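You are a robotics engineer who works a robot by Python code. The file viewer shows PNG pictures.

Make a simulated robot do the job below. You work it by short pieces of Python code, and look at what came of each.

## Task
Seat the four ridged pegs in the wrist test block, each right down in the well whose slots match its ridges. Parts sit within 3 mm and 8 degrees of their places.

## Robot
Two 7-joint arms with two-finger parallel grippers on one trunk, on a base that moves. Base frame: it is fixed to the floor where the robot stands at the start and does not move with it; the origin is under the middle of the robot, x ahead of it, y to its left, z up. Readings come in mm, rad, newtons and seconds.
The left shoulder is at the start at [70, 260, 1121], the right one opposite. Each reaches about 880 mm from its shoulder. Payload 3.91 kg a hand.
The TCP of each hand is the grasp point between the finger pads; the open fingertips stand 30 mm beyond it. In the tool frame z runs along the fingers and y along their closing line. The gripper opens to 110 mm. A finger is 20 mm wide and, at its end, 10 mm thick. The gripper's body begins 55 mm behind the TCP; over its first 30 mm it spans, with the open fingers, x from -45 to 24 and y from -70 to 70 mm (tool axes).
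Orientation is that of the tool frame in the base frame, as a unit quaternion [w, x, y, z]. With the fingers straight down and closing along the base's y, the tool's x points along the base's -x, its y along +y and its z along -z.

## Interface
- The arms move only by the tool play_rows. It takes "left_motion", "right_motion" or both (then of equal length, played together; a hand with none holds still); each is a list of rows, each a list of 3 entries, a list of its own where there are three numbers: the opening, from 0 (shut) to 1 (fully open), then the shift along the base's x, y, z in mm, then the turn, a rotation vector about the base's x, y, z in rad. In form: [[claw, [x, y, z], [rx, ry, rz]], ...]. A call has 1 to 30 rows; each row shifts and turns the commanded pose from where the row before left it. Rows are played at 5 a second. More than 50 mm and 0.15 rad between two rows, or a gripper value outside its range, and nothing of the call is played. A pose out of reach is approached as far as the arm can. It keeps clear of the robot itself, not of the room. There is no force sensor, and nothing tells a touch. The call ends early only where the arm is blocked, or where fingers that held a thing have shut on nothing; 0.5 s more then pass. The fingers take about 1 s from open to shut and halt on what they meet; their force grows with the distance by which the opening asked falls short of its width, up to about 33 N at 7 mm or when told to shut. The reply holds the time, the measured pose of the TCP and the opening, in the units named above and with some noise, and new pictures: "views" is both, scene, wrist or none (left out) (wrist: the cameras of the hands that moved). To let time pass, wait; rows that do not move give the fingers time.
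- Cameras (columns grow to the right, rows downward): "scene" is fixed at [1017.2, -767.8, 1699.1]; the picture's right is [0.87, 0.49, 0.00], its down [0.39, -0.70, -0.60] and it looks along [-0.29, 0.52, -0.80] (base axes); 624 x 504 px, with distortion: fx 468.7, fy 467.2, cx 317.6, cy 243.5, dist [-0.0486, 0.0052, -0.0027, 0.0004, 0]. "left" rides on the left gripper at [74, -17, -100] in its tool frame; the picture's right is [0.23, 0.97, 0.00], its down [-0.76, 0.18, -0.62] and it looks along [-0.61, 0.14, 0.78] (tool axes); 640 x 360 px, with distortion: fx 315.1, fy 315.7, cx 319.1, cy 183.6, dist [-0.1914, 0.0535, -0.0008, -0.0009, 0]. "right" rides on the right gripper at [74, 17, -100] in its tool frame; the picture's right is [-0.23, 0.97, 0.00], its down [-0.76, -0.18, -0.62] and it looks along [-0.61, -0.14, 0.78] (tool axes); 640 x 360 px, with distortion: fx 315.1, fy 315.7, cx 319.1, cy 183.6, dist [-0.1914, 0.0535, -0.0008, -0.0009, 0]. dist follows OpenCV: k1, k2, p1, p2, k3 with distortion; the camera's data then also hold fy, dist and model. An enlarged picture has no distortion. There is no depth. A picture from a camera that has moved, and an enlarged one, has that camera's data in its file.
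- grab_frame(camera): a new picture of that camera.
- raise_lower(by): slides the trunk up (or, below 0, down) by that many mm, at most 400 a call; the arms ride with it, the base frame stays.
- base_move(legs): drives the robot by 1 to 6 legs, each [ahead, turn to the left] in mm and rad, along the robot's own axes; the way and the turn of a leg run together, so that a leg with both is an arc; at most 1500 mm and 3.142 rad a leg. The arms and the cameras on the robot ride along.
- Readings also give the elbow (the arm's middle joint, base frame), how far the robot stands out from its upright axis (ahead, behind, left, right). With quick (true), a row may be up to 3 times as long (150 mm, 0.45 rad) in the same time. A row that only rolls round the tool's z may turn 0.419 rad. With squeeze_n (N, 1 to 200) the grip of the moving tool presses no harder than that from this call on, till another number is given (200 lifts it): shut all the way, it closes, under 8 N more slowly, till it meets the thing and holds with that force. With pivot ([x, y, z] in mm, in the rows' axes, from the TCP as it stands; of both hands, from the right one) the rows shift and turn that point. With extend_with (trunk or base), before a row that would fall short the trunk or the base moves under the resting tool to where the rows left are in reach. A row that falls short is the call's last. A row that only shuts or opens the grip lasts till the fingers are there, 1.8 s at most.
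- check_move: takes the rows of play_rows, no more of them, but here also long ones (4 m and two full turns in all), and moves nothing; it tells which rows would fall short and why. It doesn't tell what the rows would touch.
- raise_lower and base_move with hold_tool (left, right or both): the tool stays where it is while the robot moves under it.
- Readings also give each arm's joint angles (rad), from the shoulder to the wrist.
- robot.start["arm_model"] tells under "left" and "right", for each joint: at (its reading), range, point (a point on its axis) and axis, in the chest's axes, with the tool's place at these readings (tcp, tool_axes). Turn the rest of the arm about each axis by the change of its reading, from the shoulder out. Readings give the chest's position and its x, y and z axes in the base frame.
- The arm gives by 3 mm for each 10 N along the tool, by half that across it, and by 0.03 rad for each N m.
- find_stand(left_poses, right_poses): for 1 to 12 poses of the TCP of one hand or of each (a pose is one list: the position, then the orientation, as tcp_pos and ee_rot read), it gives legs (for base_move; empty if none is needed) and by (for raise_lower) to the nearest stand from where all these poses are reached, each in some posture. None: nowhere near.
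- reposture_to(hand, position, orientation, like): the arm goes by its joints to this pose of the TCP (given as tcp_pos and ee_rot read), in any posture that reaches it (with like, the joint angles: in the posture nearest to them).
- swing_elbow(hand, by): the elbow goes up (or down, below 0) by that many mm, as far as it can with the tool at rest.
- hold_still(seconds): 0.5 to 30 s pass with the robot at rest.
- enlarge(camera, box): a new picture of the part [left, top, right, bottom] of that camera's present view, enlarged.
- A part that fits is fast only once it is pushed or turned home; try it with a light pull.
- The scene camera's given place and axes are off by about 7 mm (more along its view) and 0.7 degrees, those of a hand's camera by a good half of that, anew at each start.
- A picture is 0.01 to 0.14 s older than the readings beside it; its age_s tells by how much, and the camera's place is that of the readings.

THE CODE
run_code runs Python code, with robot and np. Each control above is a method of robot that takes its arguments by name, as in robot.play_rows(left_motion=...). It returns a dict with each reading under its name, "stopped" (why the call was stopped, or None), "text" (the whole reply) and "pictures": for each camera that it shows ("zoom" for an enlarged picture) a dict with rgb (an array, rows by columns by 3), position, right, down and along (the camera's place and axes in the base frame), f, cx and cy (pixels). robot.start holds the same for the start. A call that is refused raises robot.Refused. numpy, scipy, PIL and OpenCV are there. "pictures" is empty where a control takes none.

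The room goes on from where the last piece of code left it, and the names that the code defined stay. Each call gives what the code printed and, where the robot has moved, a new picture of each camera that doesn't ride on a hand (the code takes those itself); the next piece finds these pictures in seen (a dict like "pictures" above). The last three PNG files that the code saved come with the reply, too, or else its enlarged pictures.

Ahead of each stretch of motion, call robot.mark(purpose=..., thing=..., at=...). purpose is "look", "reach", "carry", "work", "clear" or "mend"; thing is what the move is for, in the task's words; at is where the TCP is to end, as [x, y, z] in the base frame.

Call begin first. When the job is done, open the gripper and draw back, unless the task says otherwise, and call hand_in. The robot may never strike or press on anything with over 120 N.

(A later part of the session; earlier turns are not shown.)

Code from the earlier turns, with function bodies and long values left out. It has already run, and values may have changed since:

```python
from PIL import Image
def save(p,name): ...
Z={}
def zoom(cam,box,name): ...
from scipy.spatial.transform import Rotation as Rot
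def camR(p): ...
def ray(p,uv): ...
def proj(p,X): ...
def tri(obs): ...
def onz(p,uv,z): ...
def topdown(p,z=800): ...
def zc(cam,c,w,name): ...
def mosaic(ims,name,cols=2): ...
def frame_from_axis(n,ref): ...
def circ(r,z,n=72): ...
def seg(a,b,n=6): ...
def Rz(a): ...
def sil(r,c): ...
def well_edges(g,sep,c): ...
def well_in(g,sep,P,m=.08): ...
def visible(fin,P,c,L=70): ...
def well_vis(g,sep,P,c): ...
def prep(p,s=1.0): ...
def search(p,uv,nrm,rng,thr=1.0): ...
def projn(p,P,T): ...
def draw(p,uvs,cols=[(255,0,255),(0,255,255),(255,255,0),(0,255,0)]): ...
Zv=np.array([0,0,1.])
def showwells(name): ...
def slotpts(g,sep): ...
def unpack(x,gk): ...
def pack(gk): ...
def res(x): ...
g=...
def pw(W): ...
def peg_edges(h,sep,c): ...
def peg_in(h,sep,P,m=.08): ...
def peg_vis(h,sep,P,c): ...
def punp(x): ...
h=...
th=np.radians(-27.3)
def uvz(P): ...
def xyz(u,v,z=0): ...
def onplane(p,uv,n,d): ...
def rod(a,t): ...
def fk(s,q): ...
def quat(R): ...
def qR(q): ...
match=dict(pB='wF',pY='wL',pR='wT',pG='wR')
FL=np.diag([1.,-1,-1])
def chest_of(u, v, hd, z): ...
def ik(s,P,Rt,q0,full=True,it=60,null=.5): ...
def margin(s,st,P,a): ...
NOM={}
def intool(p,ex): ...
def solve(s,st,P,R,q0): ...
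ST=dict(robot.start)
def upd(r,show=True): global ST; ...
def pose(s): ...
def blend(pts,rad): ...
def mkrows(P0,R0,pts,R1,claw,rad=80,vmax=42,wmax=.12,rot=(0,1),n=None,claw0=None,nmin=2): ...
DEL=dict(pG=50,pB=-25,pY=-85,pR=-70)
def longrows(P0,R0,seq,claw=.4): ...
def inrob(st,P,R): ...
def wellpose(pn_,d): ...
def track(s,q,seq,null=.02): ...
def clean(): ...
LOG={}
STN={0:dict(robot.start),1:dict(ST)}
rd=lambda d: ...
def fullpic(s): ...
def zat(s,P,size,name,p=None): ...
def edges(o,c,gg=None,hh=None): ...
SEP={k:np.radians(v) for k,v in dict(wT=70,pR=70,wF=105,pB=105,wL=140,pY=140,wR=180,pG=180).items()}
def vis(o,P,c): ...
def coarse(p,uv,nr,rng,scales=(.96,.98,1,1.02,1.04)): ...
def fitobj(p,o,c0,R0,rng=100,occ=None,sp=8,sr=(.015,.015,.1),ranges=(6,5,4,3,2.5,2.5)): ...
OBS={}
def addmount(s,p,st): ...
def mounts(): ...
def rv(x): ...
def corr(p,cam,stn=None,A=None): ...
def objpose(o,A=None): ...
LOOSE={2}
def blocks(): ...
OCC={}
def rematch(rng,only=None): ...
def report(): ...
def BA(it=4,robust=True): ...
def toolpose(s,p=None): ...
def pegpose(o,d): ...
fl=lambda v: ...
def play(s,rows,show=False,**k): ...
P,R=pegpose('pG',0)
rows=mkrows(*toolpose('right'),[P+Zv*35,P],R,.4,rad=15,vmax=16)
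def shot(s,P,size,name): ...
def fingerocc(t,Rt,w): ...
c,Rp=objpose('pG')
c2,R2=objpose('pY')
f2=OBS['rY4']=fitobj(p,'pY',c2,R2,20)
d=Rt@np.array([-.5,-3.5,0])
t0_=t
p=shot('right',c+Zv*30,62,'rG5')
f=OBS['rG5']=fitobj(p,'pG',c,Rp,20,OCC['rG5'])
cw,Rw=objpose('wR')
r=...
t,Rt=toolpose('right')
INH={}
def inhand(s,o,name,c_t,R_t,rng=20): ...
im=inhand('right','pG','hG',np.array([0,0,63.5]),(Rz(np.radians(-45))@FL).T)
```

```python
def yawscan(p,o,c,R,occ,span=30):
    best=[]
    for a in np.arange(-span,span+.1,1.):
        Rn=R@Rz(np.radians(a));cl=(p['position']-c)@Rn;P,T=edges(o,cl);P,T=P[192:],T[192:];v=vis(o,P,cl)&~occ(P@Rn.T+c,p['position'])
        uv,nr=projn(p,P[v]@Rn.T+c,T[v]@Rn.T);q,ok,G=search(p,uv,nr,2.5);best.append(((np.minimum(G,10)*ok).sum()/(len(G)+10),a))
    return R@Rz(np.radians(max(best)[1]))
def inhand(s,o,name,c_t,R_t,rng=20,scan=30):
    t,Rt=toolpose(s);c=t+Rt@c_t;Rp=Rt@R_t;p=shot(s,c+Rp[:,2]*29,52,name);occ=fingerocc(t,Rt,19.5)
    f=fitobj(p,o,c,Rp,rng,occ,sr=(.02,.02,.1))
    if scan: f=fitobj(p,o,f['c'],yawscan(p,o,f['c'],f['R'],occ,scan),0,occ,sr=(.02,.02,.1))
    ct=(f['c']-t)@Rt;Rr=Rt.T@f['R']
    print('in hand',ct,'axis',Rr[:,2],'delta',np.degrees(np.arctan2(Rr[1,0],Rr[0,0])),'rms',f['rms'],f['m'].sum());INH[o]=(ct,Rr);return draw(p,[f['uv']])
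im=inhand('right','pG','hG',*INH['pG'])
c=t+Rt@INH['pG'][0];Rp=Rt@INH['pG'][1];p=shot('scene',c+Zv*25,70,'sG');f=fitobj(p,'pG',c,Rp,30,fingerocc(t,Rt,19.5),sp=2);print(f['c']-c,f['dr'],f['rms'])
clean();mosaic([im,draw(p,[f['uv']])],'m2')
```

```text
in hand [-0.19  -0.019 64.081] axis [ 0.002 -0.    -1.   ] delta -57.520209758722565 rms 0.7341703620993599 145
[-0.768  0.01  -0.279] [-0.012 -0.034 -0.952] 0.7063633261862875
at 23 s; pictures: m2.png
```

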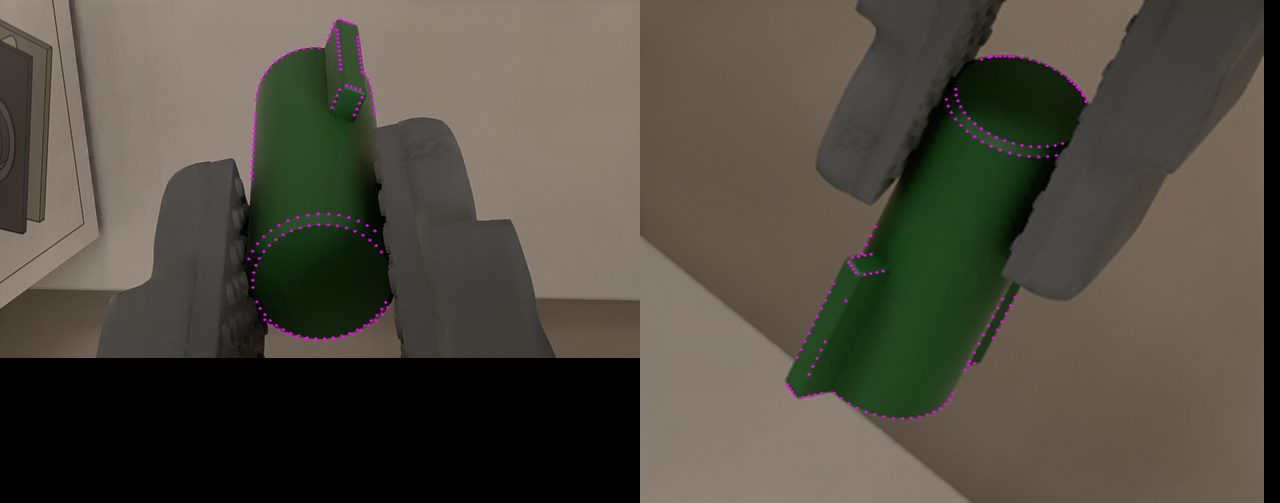

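```python
robot.mark(purpose='carry',thing='green ridged peg',at=fl(cw+Rw[:,2]*46))
r=upd(robot.base_move(legs=[[-245,0],[-25,rd(-68.6)]]))
b=ST['robot x, y, heading'];print(uvz(np.array([b[0],b[1],0])),np.degrees(b[2]-th))
clean();pp={s:robot.grab_frame(camera=s)['pictures'][s] for s in ['left','right']};mosaic([pp[s]['rgb'] for s in pp],'m2')
```

```text
t: 28.2
left_tcp_pos: [823.9, -235.9, 1129.9]
left_ee_rot: [0.001, 0.306, 0.952, 0.0]
left_grip_width: 43.4
left_joint angles: [2.155, 1.033, -2.169, 2.388, -1.307, 0.138, 2.772]
left_elbow: [832.6, -8.7, 1451.5]
right_tcp_pos: [765.7, -735.6, 1028.2]
right_ee_rot: [-0.003, -0.095, 0.995, -0.002]
right_grip_width: 18.3
right_joint angles: [1.709, 0.079, -2.077, 1.337, -1.121, 0.244, 2.119]
right_elbow: [561.0, -820.1, 1386.0]
trunk travel left (down, up): [-858.0, 82.0]
robot x, y, heading: [313.2, -361.8, -0.54]
stands out: [633.0, 284.0, 648.0, 339.0]
chest position: [314.6, -365.7, 1348.5]
chest axes: [[0.8583, -0.5131, 0.0], [0.5131, 0.8583, -0.0006], [0.0003, 0.0005, 1.0]]
[ 444.254 -177.853    0.   ] -3.639720937064456
at 28 s; pictures: scene, m2.png
```

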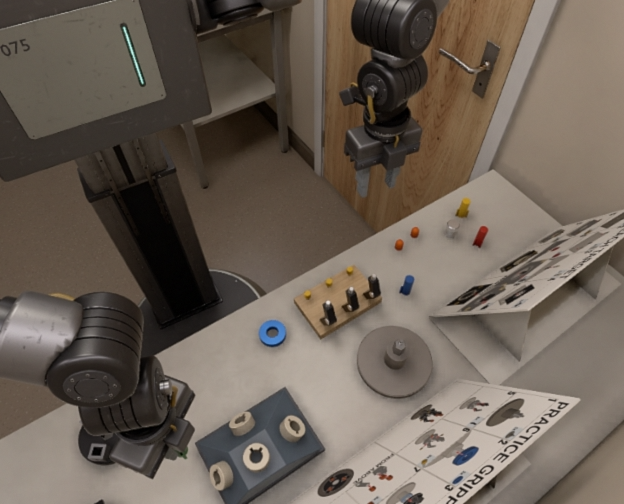

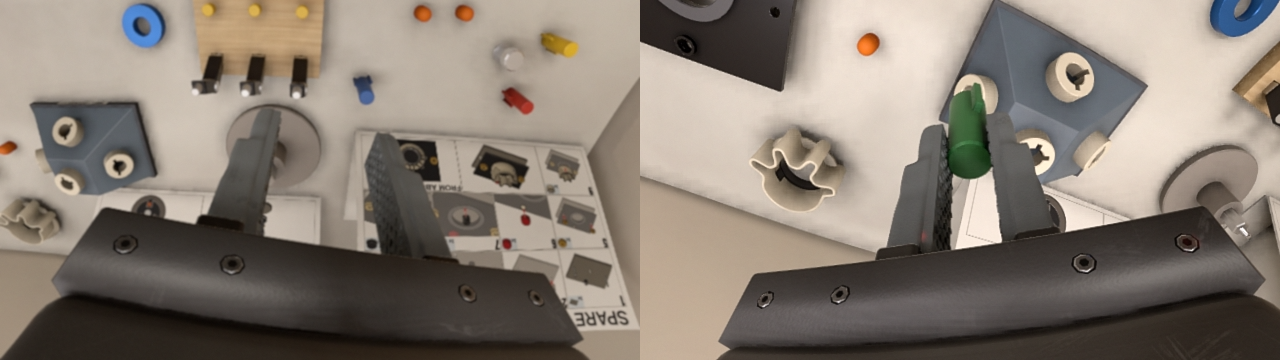

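```python
STN[len(STN)]=dict(ST);LOOSE.add(len(STN)-1)
def observe(s,o,size=None,rng=40,occ=None):
    name=f'{s}_{o}_{len(STN)-1}';c,R=objpose(o)
    p=shot(s,c+R[:,2]*(28 if o[0]=='p' else -7),size or (72 if o[0]=='p' else 60),name)
    if occ is not None: OCC[name]=occ
    f=OBS[name]=fitobj(p,o,c,R,rng,occ,sp=3);print(name,f['c']-c,f['dr'],round(f['rms'],2),f['m'].sum());return draw(p,[f['uv']])
ims=[observe('left',o) for o in ['wF','wL','wT','pB','pR','pY']]+[observe('right',o) for o in ['wF','wL']]
clean();mosaic(ims,'f1')
mounts();cost,sd=BA(3);rematch(2.5);cost,sd=BA(2);print(cost);report()
def seatpose(o,gap):
    cw,Rw=objpose(match[o]);ct,Rr=INH[o]
    if o=='pG': Rw=Rw@Rz(np.pi)
    Rt=Rw@Rr.T;return cw+Rw[:,2]*gap-Rt@ct,Rt
def hull(P,R):
    L=[[x,y,z] for x in (-45,24) for y in (-70,70) for z in (-55,)]+[[x,y,-80] for x in (95,) for y in (-45,45)]
    for l in L: print(l,uvz(P+R@l))
hull(*seatpose('pG',-18))
```

```text
left_wF_8 [-0.816 -1.538 -1.513] [-0.102 -0.125  0.049] 0.5 350
left_wL_8 [-0.55  -1.483 -0.421] [ 0.119 -0.069  0.041] 0.49 324
left_wT_8 [-0.404 -1.489 -0.302] [-0.039  0.041  0.138] 0.41 332
left_pB_8 [-1.212 -1.799 -1.073] [-0.039  0.142  0.65 ] 0.58 224
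left_pR_8 [-0.921 -1.6   -2.192] [ 0.214 -0.133 -0.892] 0.5 225
left_pY_8 [-1.182 -1.586 -2.599] [ 0.102 -0.277  0.395] 0.74 220
right_wF_8 [ 1.032 -0.707 -0.556] [-0.05  -0.106  0.085] 0.39 345
right_wL_8 [ 1.465 -0.546  0.257] [ 0.146  0.033 -0.169] 0.26 291
340.57002933338526
scene [ 1.124 -0.559  1.101 -0.006 -0.009 -0.019] +- [0.999 0.83  1.122 0.001 0.001 0.001]
left [-3.401 -0.327 -0.422  0.002  0.001 -0.003] +- [0.262 0.41  0.701 0.002 0.001 0.001]
right [-4.09  -0.288  0.551 -0.005 -0.001 -0.002] +- [0.174 0.351 0.698 0.001 0.001 0.001]
zt [800.975] +- [0.783]
tip [ 9.711  0.929 29.982] +- [0.085 0.168 0.489]
g [21.021 18.007 10.387  5.009 15.716  1.026  1.028] +- [0.023 0.035 0.016 0.047 0.037 0.014 0.016]
h [ 9.939 54.679  3.485 14.867 25.407  0.975  0.704] +- [0.013 0.086 0.04  0.023 0.079 0.015 0.082]
wT [ 852.202 -675.477  893.509    0.      -0.       2.165] +- [0.779 0.676 0.782 0.001 0.001 0.003]
wF [ 785.342 -635.172  858.305   -0.609   -0.527    0.769] +- [0.727 0.666 0.785 0.002 0.002 0.003]
wL [ 874.717 -594.86   859.419   -0.702   -0.438   -1.927] +- [0.707 0.612 0.781 0.002 0.002 0.003]
wR [ 807.805 -732.605  856.222    0.829   -0.487    0.146] +- [0.857 0.741 1.24  0.003 0.004 0.006]
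pY [950.094  59.885  -1.233] +- [0.314 0.353 0.003]
pR [1015.379   -2.839   -1.526] +- [0.336 0.377 0.004]
pG [1046.503   48.544   -0.991] +- [0.34  0.391 0.003]
pB [ 922.246 -213.33    -3.338] +- [0.399 0.389 0.003]
('right', 0) [-0.147 -0.345  0.09   0.001 -0.001 -0.   ] +- [0.447 0.434 0.379 0.001 0.001 0.001]
('left', 0) [-0.03   0.202 -0.12  -0.     0.     0.   ] +- [0.402 0.443 0.419 0.001 0.001 0.001]
('right', 1) [-0.06   0.197 -0.005 -0.     0.    -0.001] +- [0.426 0.419 0.361 0.001 0.001 0.001]
('left', 2) [ 0.586  1.523  0.727  0.002 -0.     0.002] +- [0.717 0.893 0.809 0.002 0.002 0.001]
('right', 3) [ 0.222 -0.719  0.638  0.     0.001  0.001] +- [0.309 0.289 0.295 0.001 0.001 0.001]
('right', 4) [ 0.073 -0.313 -0.61  -0.    -0.    -0.   ] +- [0.302 0.283 0.302 0.001 0.001 0.001]
('right', 5) [-0.247  0.992  0.038 -0.001  0.     0.   ] +- [0.306 0.285 0.353 0.001 0.001 0.001]
('left', 8) [ 1.628  1.54  -0.465  0.001 -0.     0.002] +- [0.584 0.557 0.42  0.002 0.002 0.001]
('right', 8) [-0.388 -1.09  -0.377  0.002 -0.     0.001] +- [0.903 0.814 0.594 0.002 0.002 0.002]
[-45, -70, -55] [1071.763 -409.812  847.052]
[-45, 70, -55] [1123.652 -334.366  952.954]
[24, -70, -55] [1007.695 -396.307  868.822]
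[24, 70, -55] [1059.584 -320.86   974.724]
[95, -45, -80] [ 951.585 -389.42   924.457]
[95, 45, -80] [ 984.942 -340.918  992.537]
at 28 s; pictures: f1.png
```

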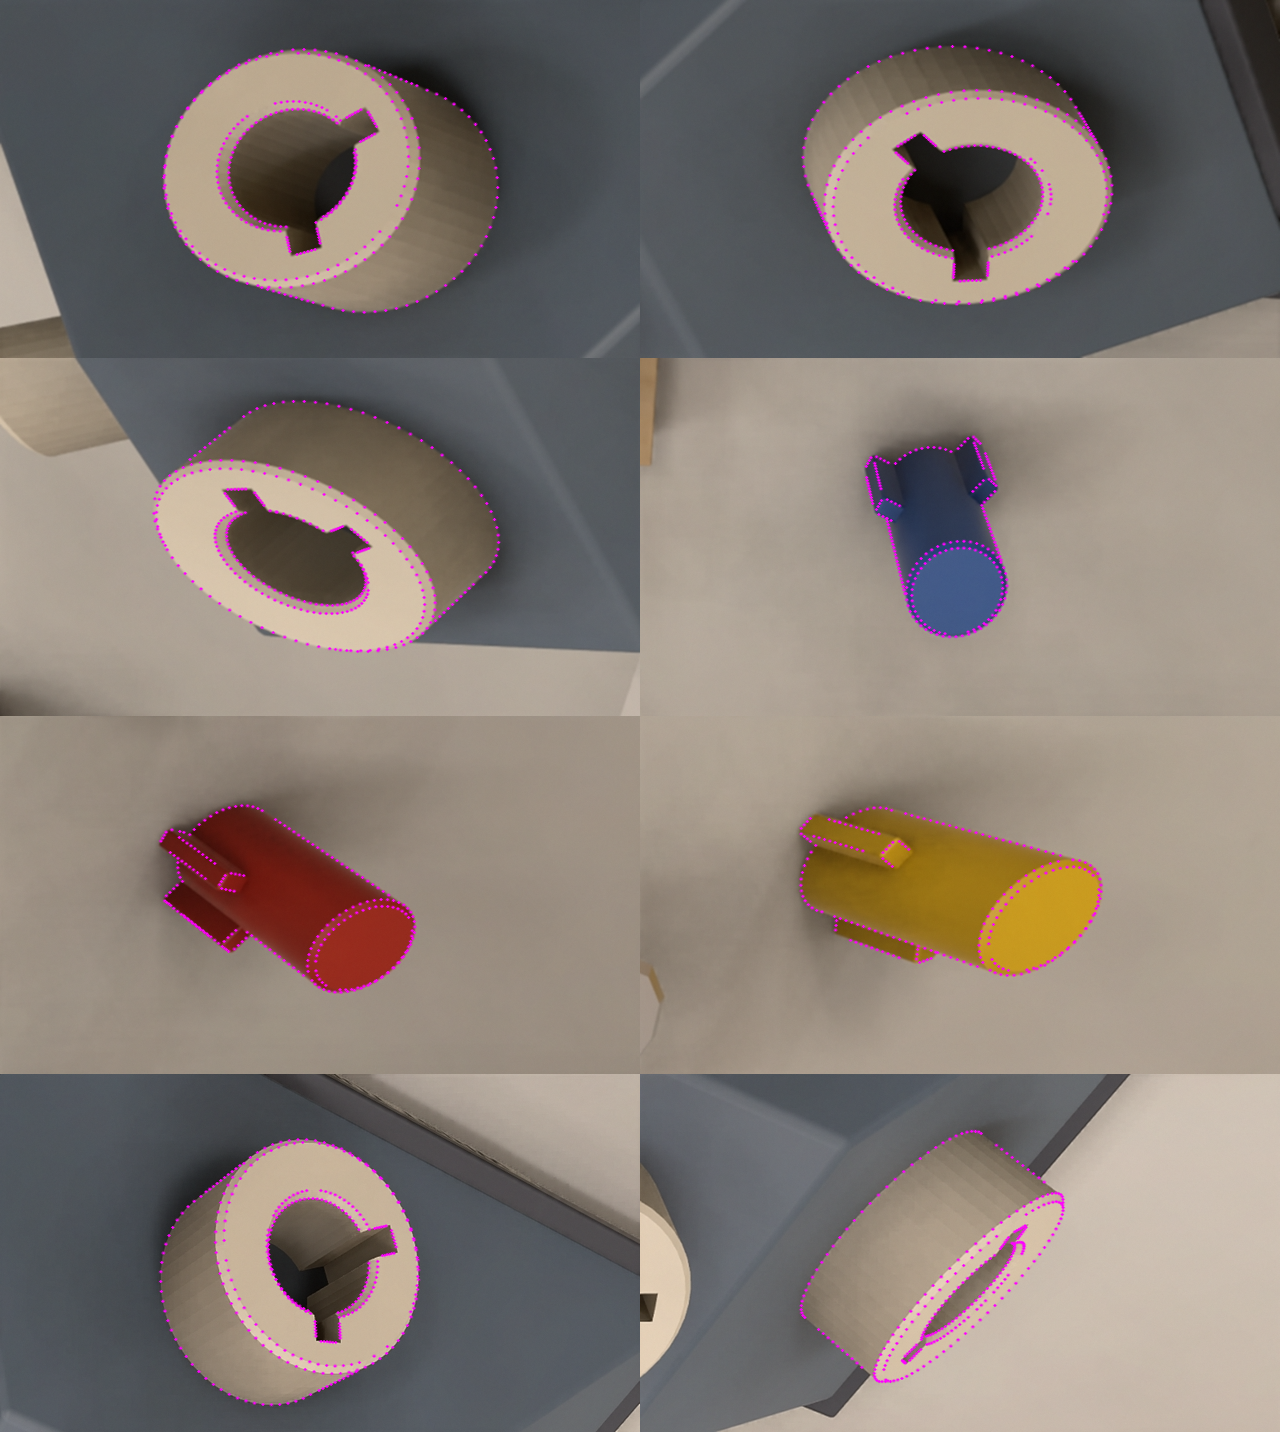

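```python
P1,R1=seatpose('pG',60);P2,_=seatpose('pG',16)
rows=mkrows(*toolpose('right'),[P1,P2],R1,0,rad=35,vmax=22,wmax=.11,rot=(0,.8))
print(len(rows))
r=play('right',rows)
def pegocc(o,c,R):
    def occ(Pw,cam):
        return ~visible(lambda Q:peg_in(h,SEP[o],Q,-.6),(Pw-c)@R,(cam-c)@R,130)
    return occ
def relative(s,o,scene=True,scan=8):
    global REL
    k=len(STN)-1;wn=match[o];ims=[inhand(s,o,f'h{k}',*INH[o],rng=8,scan=scan)]
    t,Rt=toolpose(s);ct,Rr=INH[o];c=t+Rt@ct;Rp=Rt@Rr;cw,Rw=objpose(wn)
    if o=='pG': Rw=Rw@Rz(np.pi)
    fo=fingerocc(t,Rt,19.5);po=pegocc(o,c,Rp);occ=lambda P,cam:fo(P,cam)|po(P,cam)
    p=shot(s,cw-Rw[:,2]*4,56,f'w{k}');f=fitobj(p,wn,cw,Rw,30,occ,sp=3,sr=(.005,.005,.02));ims.append(draw(p,[f['uv']]))
    e=(c-f['c'])@f['R'];er=Rot.from_matrix(f['R'].T@Rp).as_rotvec()
    print('hand: well moved',f['c']-cw,f['dr'],round(f['rms'],2),f['m'].sum(),'| tip in well',e,'rot deg',np.degrees(er));REL=dict(e=e,er=er,c=f['c'],R=f['R'])
    if scene:
        p=shot('scene',(cw+c+Rp[:,2]*30)/2,75,f's{k}');fw=fitobj(p,wn,cw,Rw,0,occ,sp=1,sr=(.005,.005,.01))
        c2=cw+Rw@e;fp=fitobj(p,o,c2,Rp,16,lambda P,cam:fo(P,cam)|~visible(lambda Q:well_in(g,SEP[o],Q,-.3),(P-cw)@Rw,(cam-cw)@Rw),sp=1,sr=(.01,.01,.05))
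        v=(p['position']-cw)@Rw;v/=np.linalg.norm(v);e2=(fp['c']-fw['c'])@Rw;dd=e2-e;dd-=v*(dd@v)
        print('scene: well moved',fw['c']-cw,'tip in well',e+dd,'view',v,'rot deg',np.degrees(Rot.from_matrix(Rw.T@fp['R']).as_rotvec()),round(fp['rms'],2),fp['m'].sum());ims.append(draw(p,[fw['uv'],fp['uv']]))
    ims.append(fullpic(s)['rgb']);clean();mosaic(ims,'m2')
if r: relative('right','pG')
```

```text
19
t 32.4 stopped None [777.9, -792.9, 901.6] grip 18.3 q [1.145, 0.309, -1.71, 0.656, -0.733, 0.869, 2.4] elbow uvz [ 831.423 -549.695 1192.   ] chest [314.9, -365.7, 1348.8]
in hand [-0.162 -0.02  64.27 ] axis [ 0. -0. -1.] delta -55.88078915940975 rms 0.5831692404434958 146
hand: well moved [ 0.93  -1.106  0.538] [-0.032  0.037 -0.116] 0.3 247 | tip in well [ 0.775  0.737 16.787] rot deg [-0.061 -0.03  -1.423]
scene: well moved [-0.099 -0.001 -0.143] tip in well [ 0.579  0.782 16.572] view [-0.67  -0.55   0.498] rot deg [-0.309  0.187 -1.519] 0.63 79
at 32 s; pictures: scene, m2.png
```

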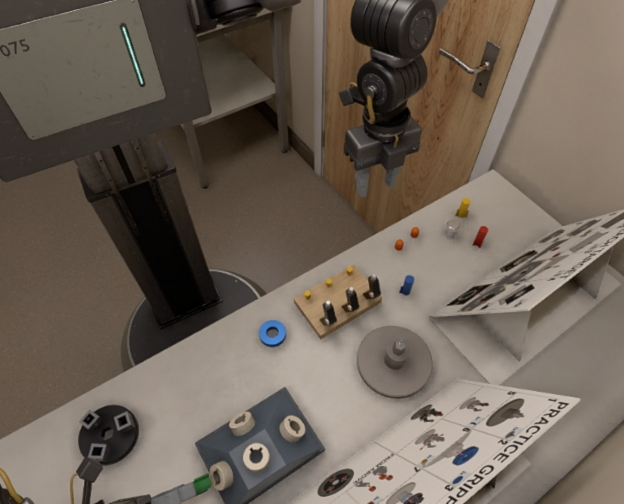

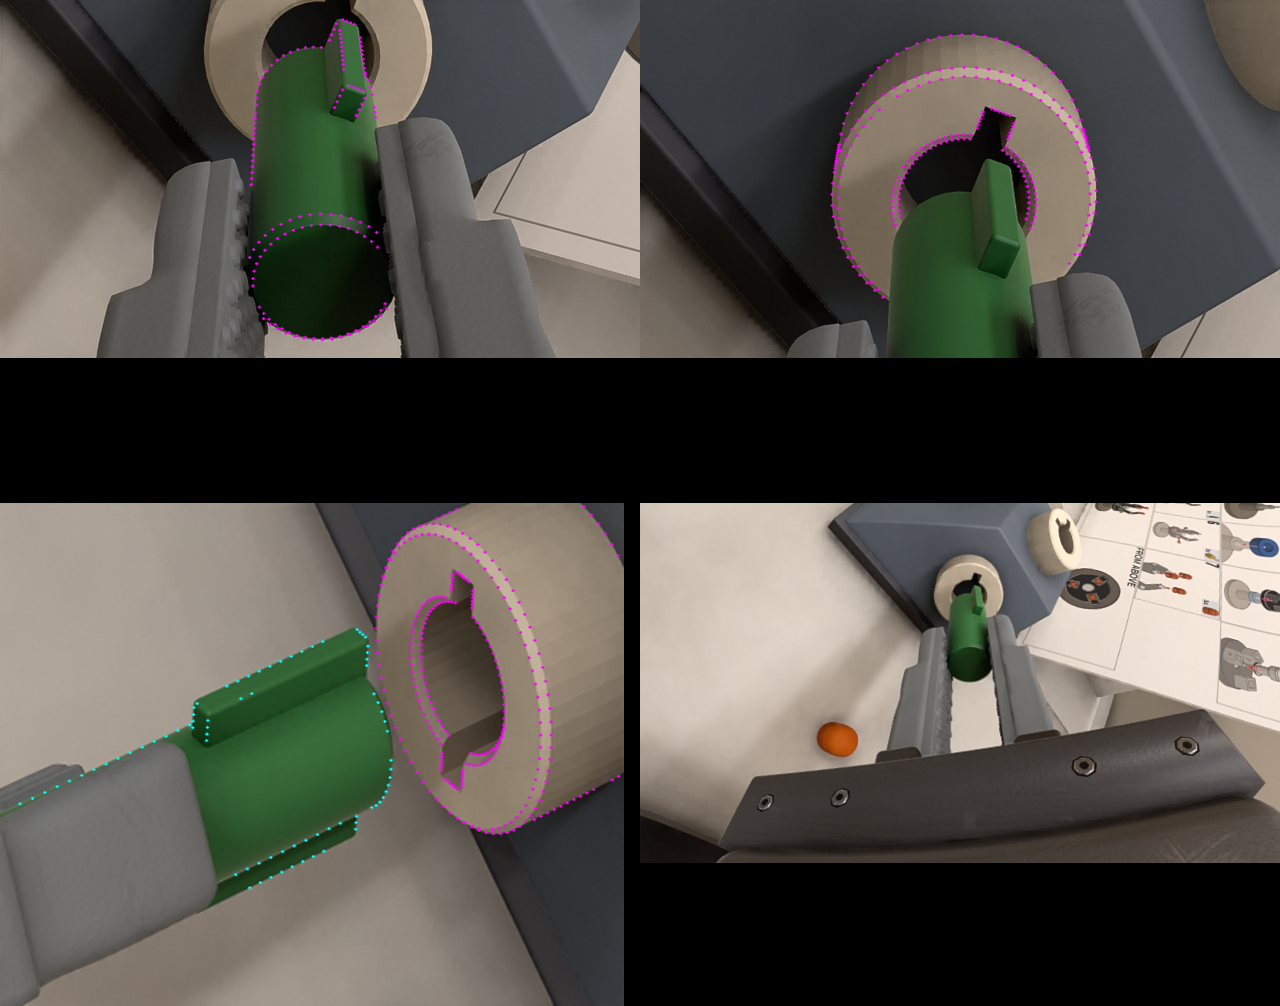

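```python
def servo(s,o,gap,e=None,er=None,n=3,claw=0,**k):
    e=REL['e'] if e is None else np.array(e);er=REL['er'] if er is None else np.array(er);Rw=REL['R']
    t,Rt=toolpose(s);dR=rv(-Rw@er);lev=Rt@INH[o][0]
    d=Rw@(np.array([0,0,gap])-e)+lev-dR@lev
    return play(s,mkrows(t,Rt,[t+d],dR@Rt,claw,n=n),**k)
r=servo('right','pG',2.5,e=[.68,.76,16.7],er=np.radians([-.1,0,-1.3]))
relative('right','pG')
```

```text
t 33.2 stopped None [783.6, -781.0, 891.7] grip 18.3 q [1.131, 0.276, -1.721, 0.621, -0.712, 0.876, 2.393] elbow uvz [ 829.205 -540.599 1189.9  ] chest [314.9, -365.7, 1348.8]
in hand [-0.12  -0.056 64.26 ] axis [-0.  0. -1.] delta -55.70426182939481 rms 0.5906959596464735 145
hand: well moved [ 1.078 -0.595  0.598] [ 0.017  0.055 -0.023] 0.34 199 | tip in well [0.967 0.181 1.891] rot deg [-0.253 -0.071 -0.675]
scene: well moved [0.049 0.045 0.018] tip in well [0.608 0.366 1.612] view [-0.67  -0.55   0.498] rot deg [-0.339  0.506 -1.032] 1.03 94
at 33 s; pictures: scene, m2.png
```

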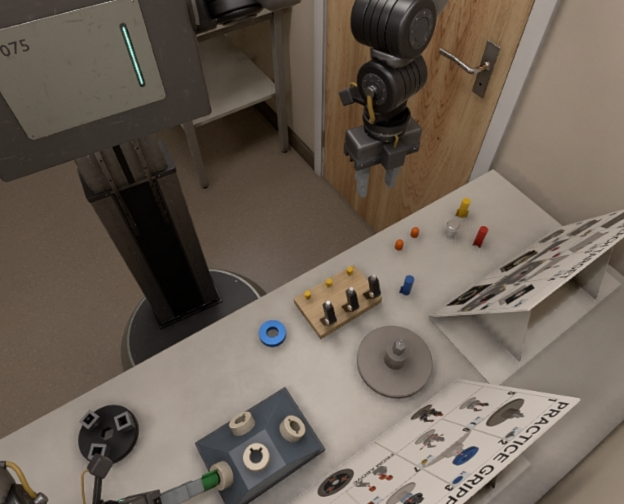

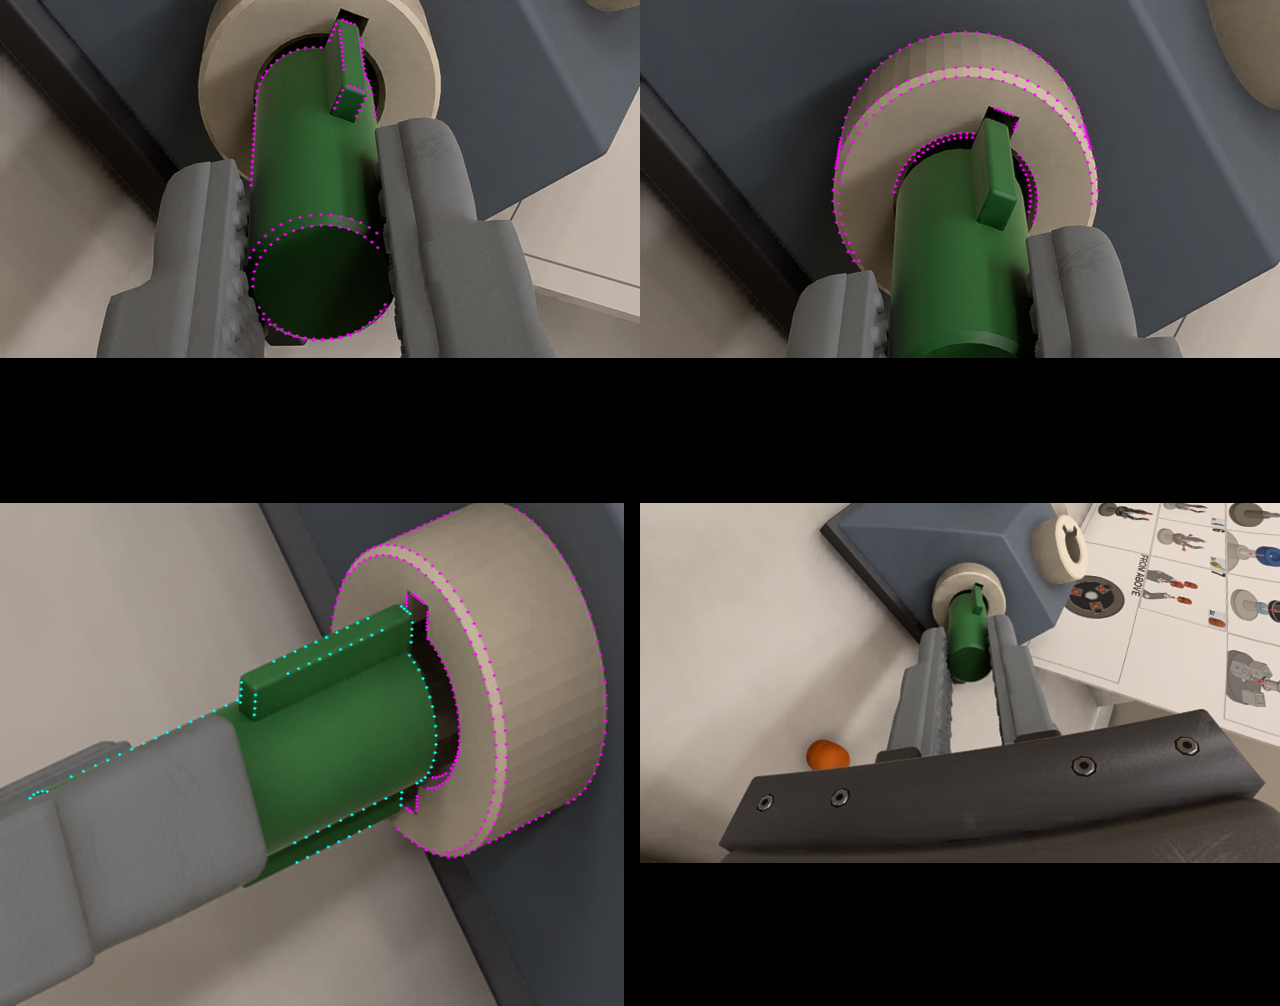

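```python
r=servo('right','pG',1.0,e=[.85,.22,1.75],er=np.radians([0,0,-.8]),n=1)
relative('right','pG')
```

```text
t 33.8 stopped None [783.9, -781.2, 892.0] grip 18.3 q [1.133, 0.278, -1.721, 0.628, -0.707, 0.871, 2.379] elbow uvz [ 832.447 -542.302 1186.7  ] chest [314.9, -365.7, 1348.8]
in hand [-0.117 -0.06  64.27 ] axis [-0.001  0.001 -1.   ] delta -55.778347644529504 rms 0.6835847220443373 145
hand: well moved [ 0.25  -0.36  -1.253] [ 0.019 -0.009 -0.127] 0.3 201 | tip in well [0.399 0.405 1.908] rot deg [-0.103 -0.082  0.443]
scene: well moved [-0.097  0.024 -0.249] tip in well [0.114 0.543 1.677] view [-0.67  -0.55   0.498] rot deg [-0.47   0.366 -0.035] 1.06 78
at 34 s; pictures: scene, m2.png
```

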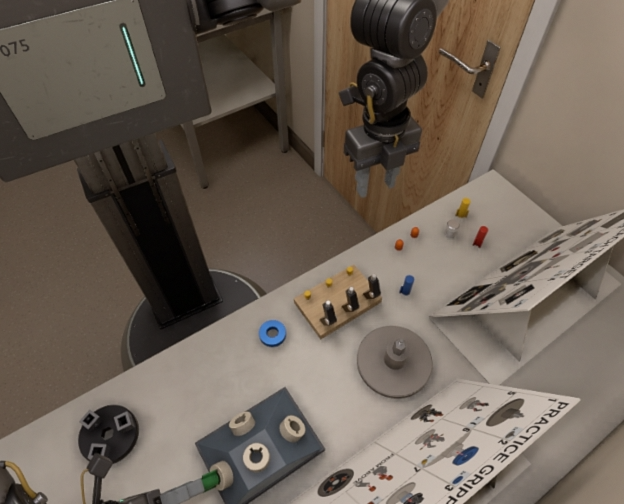

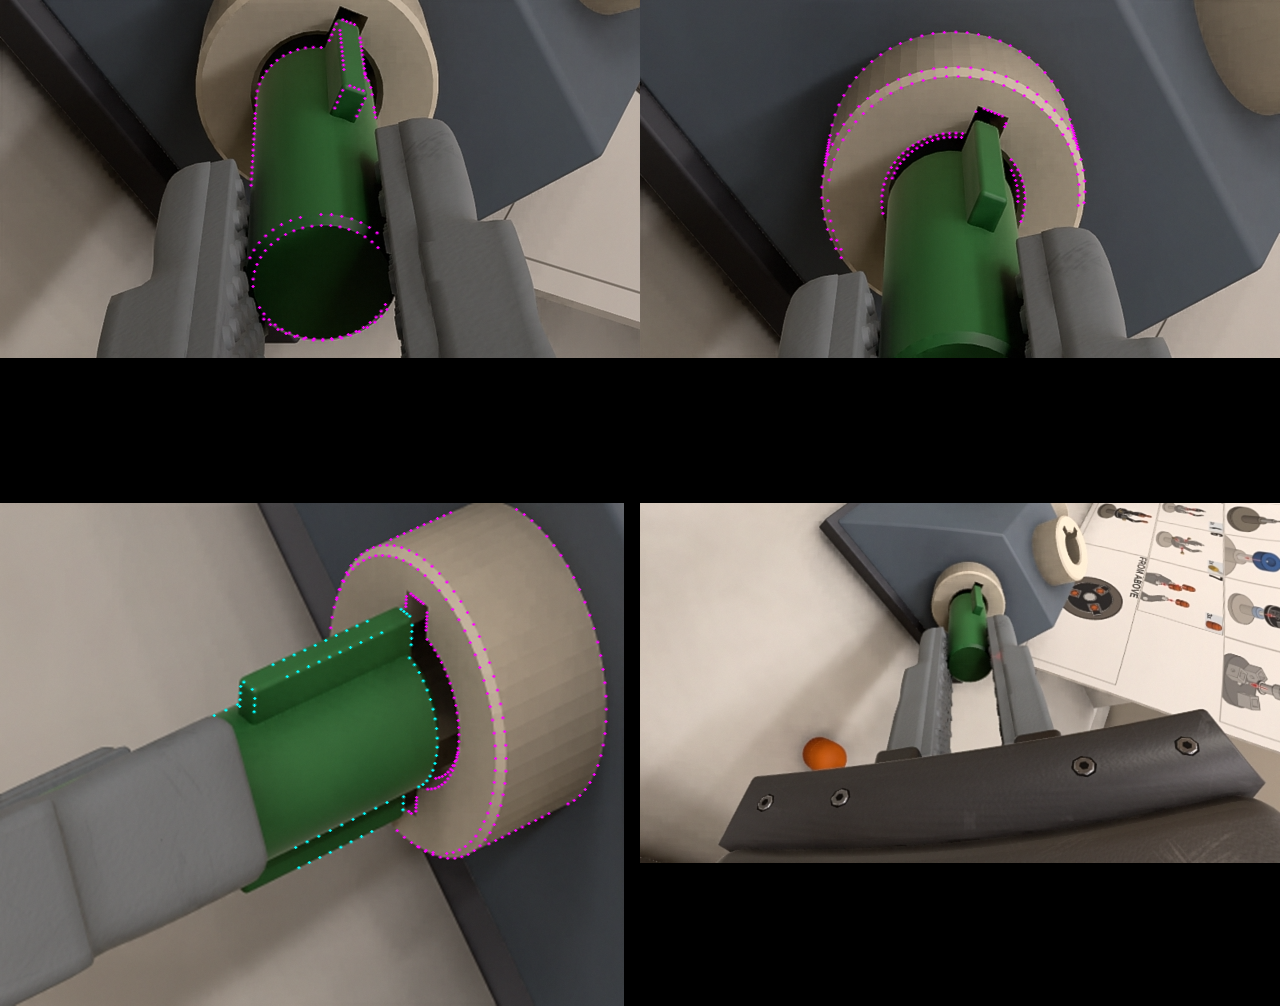

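```python
def feed(s,steps,lat=(0,0),yaw=0,claw=0,**k):
    Rw=REL['R'];rows=[]
    for i,d in enumerate(steps):
        v=np.array([lat[0]*(i==0),lat[1]*(i==0),-d]);rows.append([claw,fl(Rw@v),fl(Rw[:,2]*np.radians(yaw)*(i==0))])
    return play(s,rows,**k)
r=feed('right',[.8,1.5,2.5,3],lat=(-.28,-.45))
relative('right','pG')
```

```text
t 35.1 stopped None [786.6, -777.5, 889.5] grip 18.3 q [1.124, 0.267, -1.714, 0.621, -0.703, 0.862, 2.381] elbow uvz [ 830.053 -533.522 1182.   ] chest [314.9, -365.7, 1348.8]
in hand [-0.204 -0.094 64.402] axis [-0.     0.001 -1.   ] delta -55.64572793405973 rms 0.8001896676522408 139
hand: well moved [ 1.305 -1.359 -0.362] [ 0.011 -0.032 -0.   ] 0.35 157 | tip in well [ 0.413 -0.633 -5.658] rot deg [-0.09  -0.035  0.07 ]
scene: well moved [-0.106  0.038 -0.298] tip in well [ 0.424 -0.241 -5.211] view [-0.67  -0.55   0.498] rot deg [ 0.262  0.345 -0.553] 1.0 70
at 35 s; pictures: scene, m2.png
```

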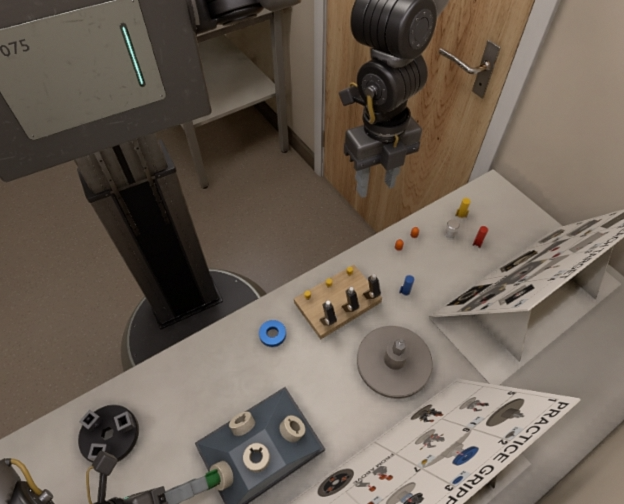

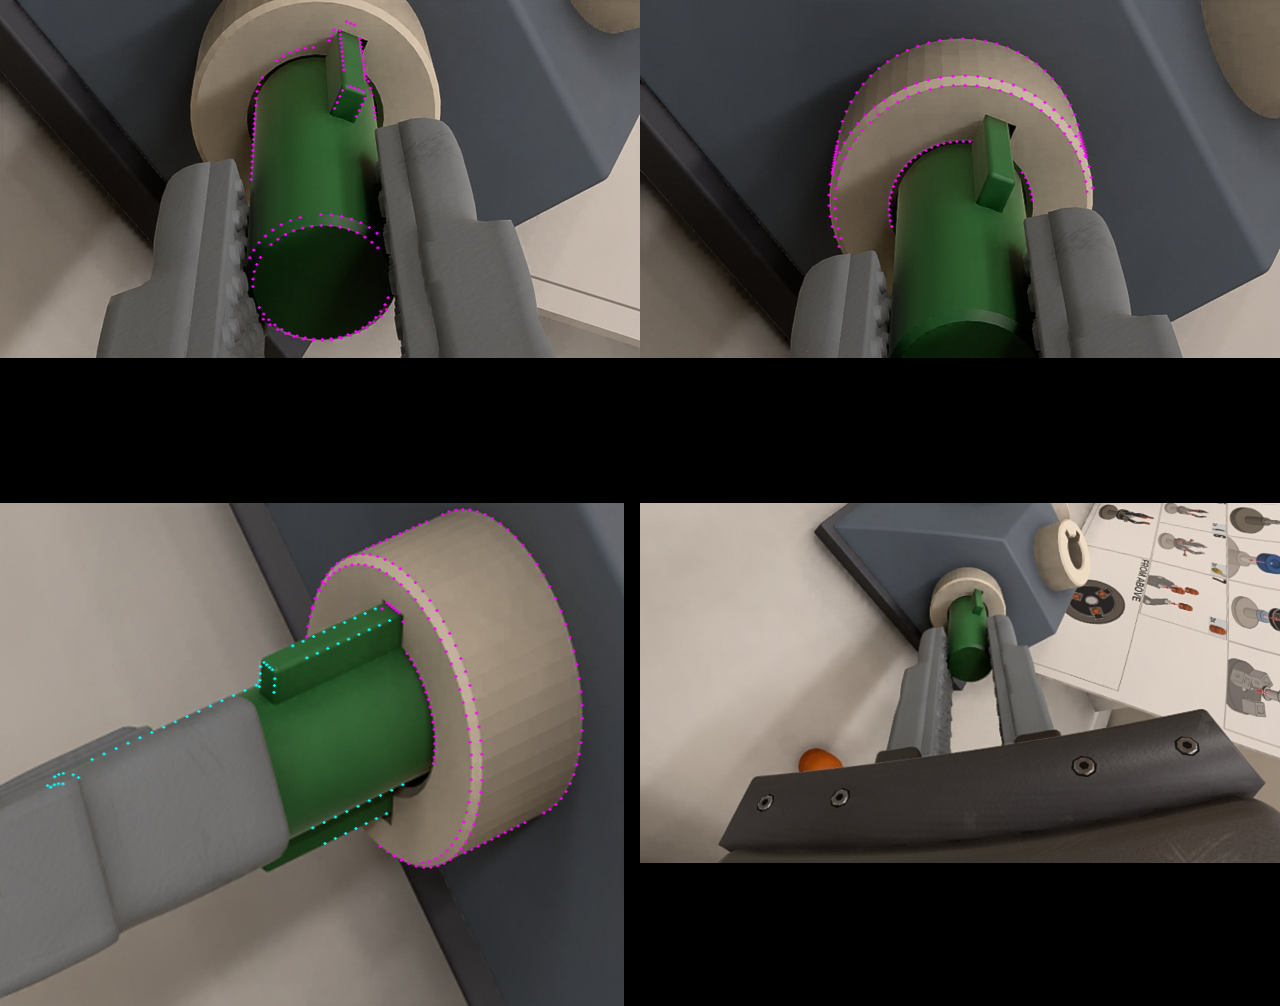

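```python
DEPTH=0
def inhand(s,o,name,c_t,R_t,rng=20,scan=30):
    t,Rt=toolpose(s);c=t+Rt@c_t;Rp=Rt@R_t;p=shot(s,c+Rp[:,2]*29,52,name);fo=fingerocc(t,Rt,max(19.5,ST[s+'_grip_width']))
    occ=lambda P,cam:fo(P,cam)|((DEPTH>0)&((P-c)@Rp[:,2]<DEPTH+1))
    f=fitobj(p,o,c,Rp,rng,occ,sr=(.02,.02,.1))
    if scan: f=fitobj(p,o,f['c'],yawscan(p,o,f['c'],f['R'],occ,scan),0,occ,sr=(.02,.02,.1))
    ct=(f['c']-t)@Rt;Rr=Rt.T@f['R']
    print('in hand',ct,'axis',Rr[:,2],'delta',round(np.degrees(np.arctan2(Rr[1,0],Rr[0,0])),2),'rms',round(f['rms'],2),f['m'].sum());INH[o]=(ct,Rr);return draw(p,[f['uv']])
robot.mark(purpose='work',thing='green ridged peg',at=fl(seatpose('pG',-18)[0]))
r=feed('right',[3,3.5,3.5,2.5,2,1.5],lat=(-.3,.35));DEPTH=18
relative('right','pG')
p=corr(Z['wT'],'scene');c,R=objpose('wT');Image.fromarray(draw(p,[proj(p,circ(g['ri'],-18)[0]@R.T+c)])).save('d.png')
```

```text
t 36.4 stopped None [790.7, -766.8, 883.3] grip 18.3 q [1.115, 0.225, -1.733, 0.571, -0.689, 0.878, 2.388] elbow uvz [ 832.745 -520.204 1178.   ] chest [313.9, -367.1, 1347.4]
in hand [-1.414 -0.691 65.429] axis [ 0.01   0.009 -1.   ] delta -55.11 rms 0.77 88
hand: well moved [ 0.518 -0.979 -0.611] [ 0.058 -0.013  0.136] 0.41 170 | tip in well [ -0.491   0.705 -18.585] rot deg [ 0.708 -0.158 -0.608]
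scene: well moved [-0.098  0.007 -0.169] tip in well [  0.329   0.499 -17.708] view [-0.67  -0.55   0.498] rot deg [ 0.735  0.014 -1.038] 0.97 39
at 36 s; pictures: scene, m2.png, d.png
```

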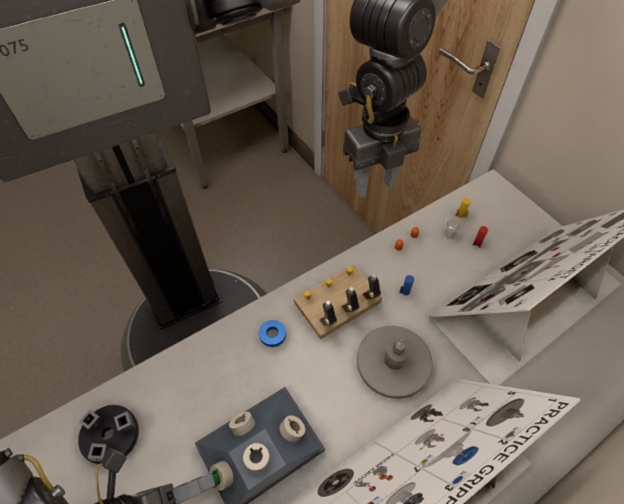

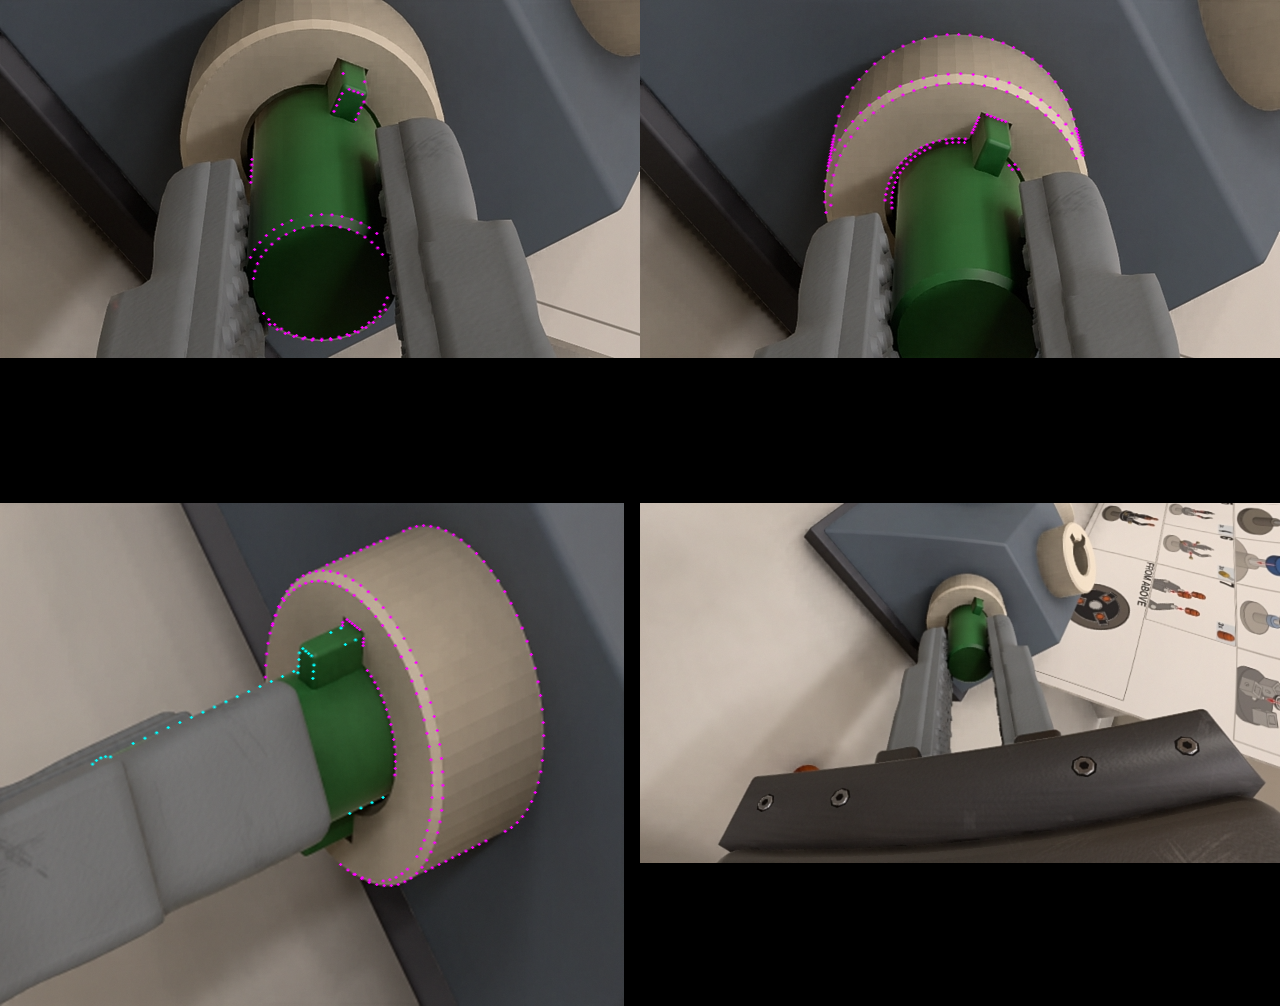

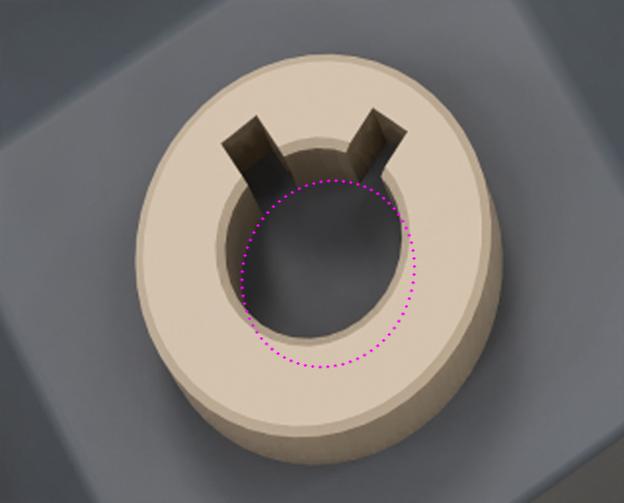

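```python
def depth(s,o,base):
    k=len(STN)-1;wn=match[o];t,Rt=toolpose(s);ct,Rr=base;c=t+Rt@ct;Rp=Rt@Rr;cw,Rw=objpose(wn)
    if o=='pG': Rw=Rw@Rz(np.pi)
    fo=fingerocc(t,Rt,max(19.5,ST[s+'_grip_width']));po=pegocc(o,c,Rp)
    p=shot(s,cw+Rw[:,2]*6,62,f'd{k}');f=fitobj(p,wn,cw,Rw,30,lambda P,cam:fo(P,cam)|po(P,cam),sp=3,sr=(.005,.005,.02))
    fp=fitobj(p,o,c,Rp,10,lambda P,cam:fo(P,cam)|((P-f['c'])@Rw[:,2]<1),sp=1,sr=(.002,.002,.05))
    e=(fp['c']-f['c'])@f['R'];print('well in tool',(f['c']-t)@Rt,'peg in tool',(fp['c']-t)@Rt,'tip in well',e,'rms',round(f['rms'],2),round(fp['rms'],2))
    ps=shot('scene',cw+Rw[:,2]*10,70,f'ds{k}');clean();mosaic([draw(p,[f['uv'],fp['uv']]),ps['rgb']],'m2');return e
BASE=(np.array([-.12,-.06,64.27]),(Rz(np.radians(-55.7))@FL).T)
depth('right','pG',BASE)
r=feed('right',[-2,-2,-1.5])
depth('right','pG',BASE)
```

```text
well in tool [-0.422 -0.722 46.536] peg in tool [-0.171 -0.08  64.453] tip in well [ -0.366  -0.583 -17.916] rms 0.37 0.77
t 37.5 stopped None [788.1, -767.9, 883.4] grip 18.3 q [1.117, 0.234, -1.728, 0.581, -0.695, 0.874, 2.382] elbow uvz [ 828.476 -525.67  1178.9  ] chest [315.2, -366.4, 1348.4]
well in tool [-0.432 -0.721 47.656] peg in tool [-0.163 -0.067 64.471] tip in well [ -0.34   -0.597 -16.816] rms 0.34 0.74
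at 38 s; pictures: scene, m2.png
```

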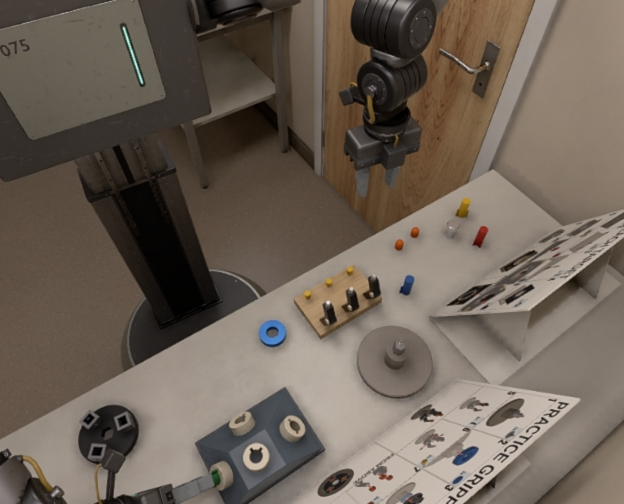

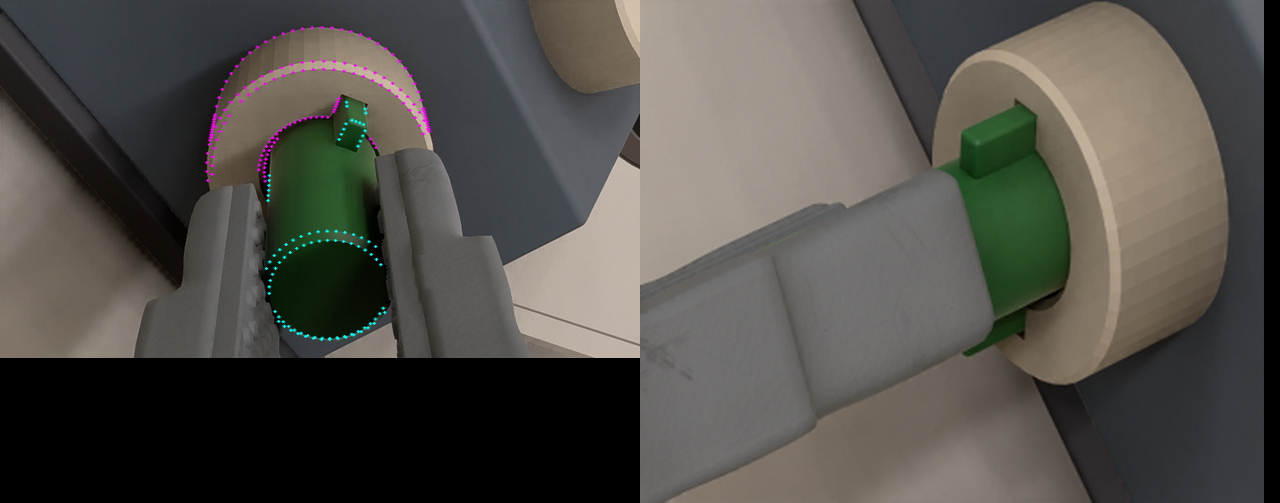

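```python
r=feed('right',[2.5,2.5,2.5,2,1.5,0,0],lat=(.2,.3))
depth('right','pG',BASE)
def blockcheck():
    for n in ['wT','wL']:
        c,R=objpose(n);p=shot('scene',c,60,'tmp');f=fitobj(p,n,c,R,20,sp=1);print(n,f['c']-c,round(f['rms'],2),f['m'].sum())
blockcheck()
r=feed('right',[-3,-3,-3,-2])
depth('right','pG',BASE)
```

```text
t 39.2 stopped None [789.8, -767.0, 880.9] grip 18.3 q [1.115, 0.209, -1.749, 0.538, -0.682, 0.906, 2.389] elbow uvz [ 835.324 -515.609 1179.7  ] chest [310.5, -366.3, 1348.7]
well in tool [-0.135 -0.555 46.523] peg in tool [-0.197 -0.073 64.51 ] tip in well [ -0.432  -0.327 -17.986] rms 0.35 0.76
wT [-0.041 -0.022 -0.122] 0.36 359
wL [ 0.059 -0.039  0.2  ] 0.37 335
t 40.4 stopped None [788.5, -770.1, 883.5] grip 18.3 q [1.115, 0.236, -1.723, 0.578, -0.698, 0.876, 2.374] elbow uvz [ 830.899 -526.221 1179.4  ] chest [314.6, -366.0, 1347.9]
well in tool [ 0.001 -0.25  48.788] peg in tool [-0.162 -0.079 64.459] tip in well [ -0.236  -0.004 -15.671] rms 0.35 0.74
at 40 s; pictures: scene, m2.png
```

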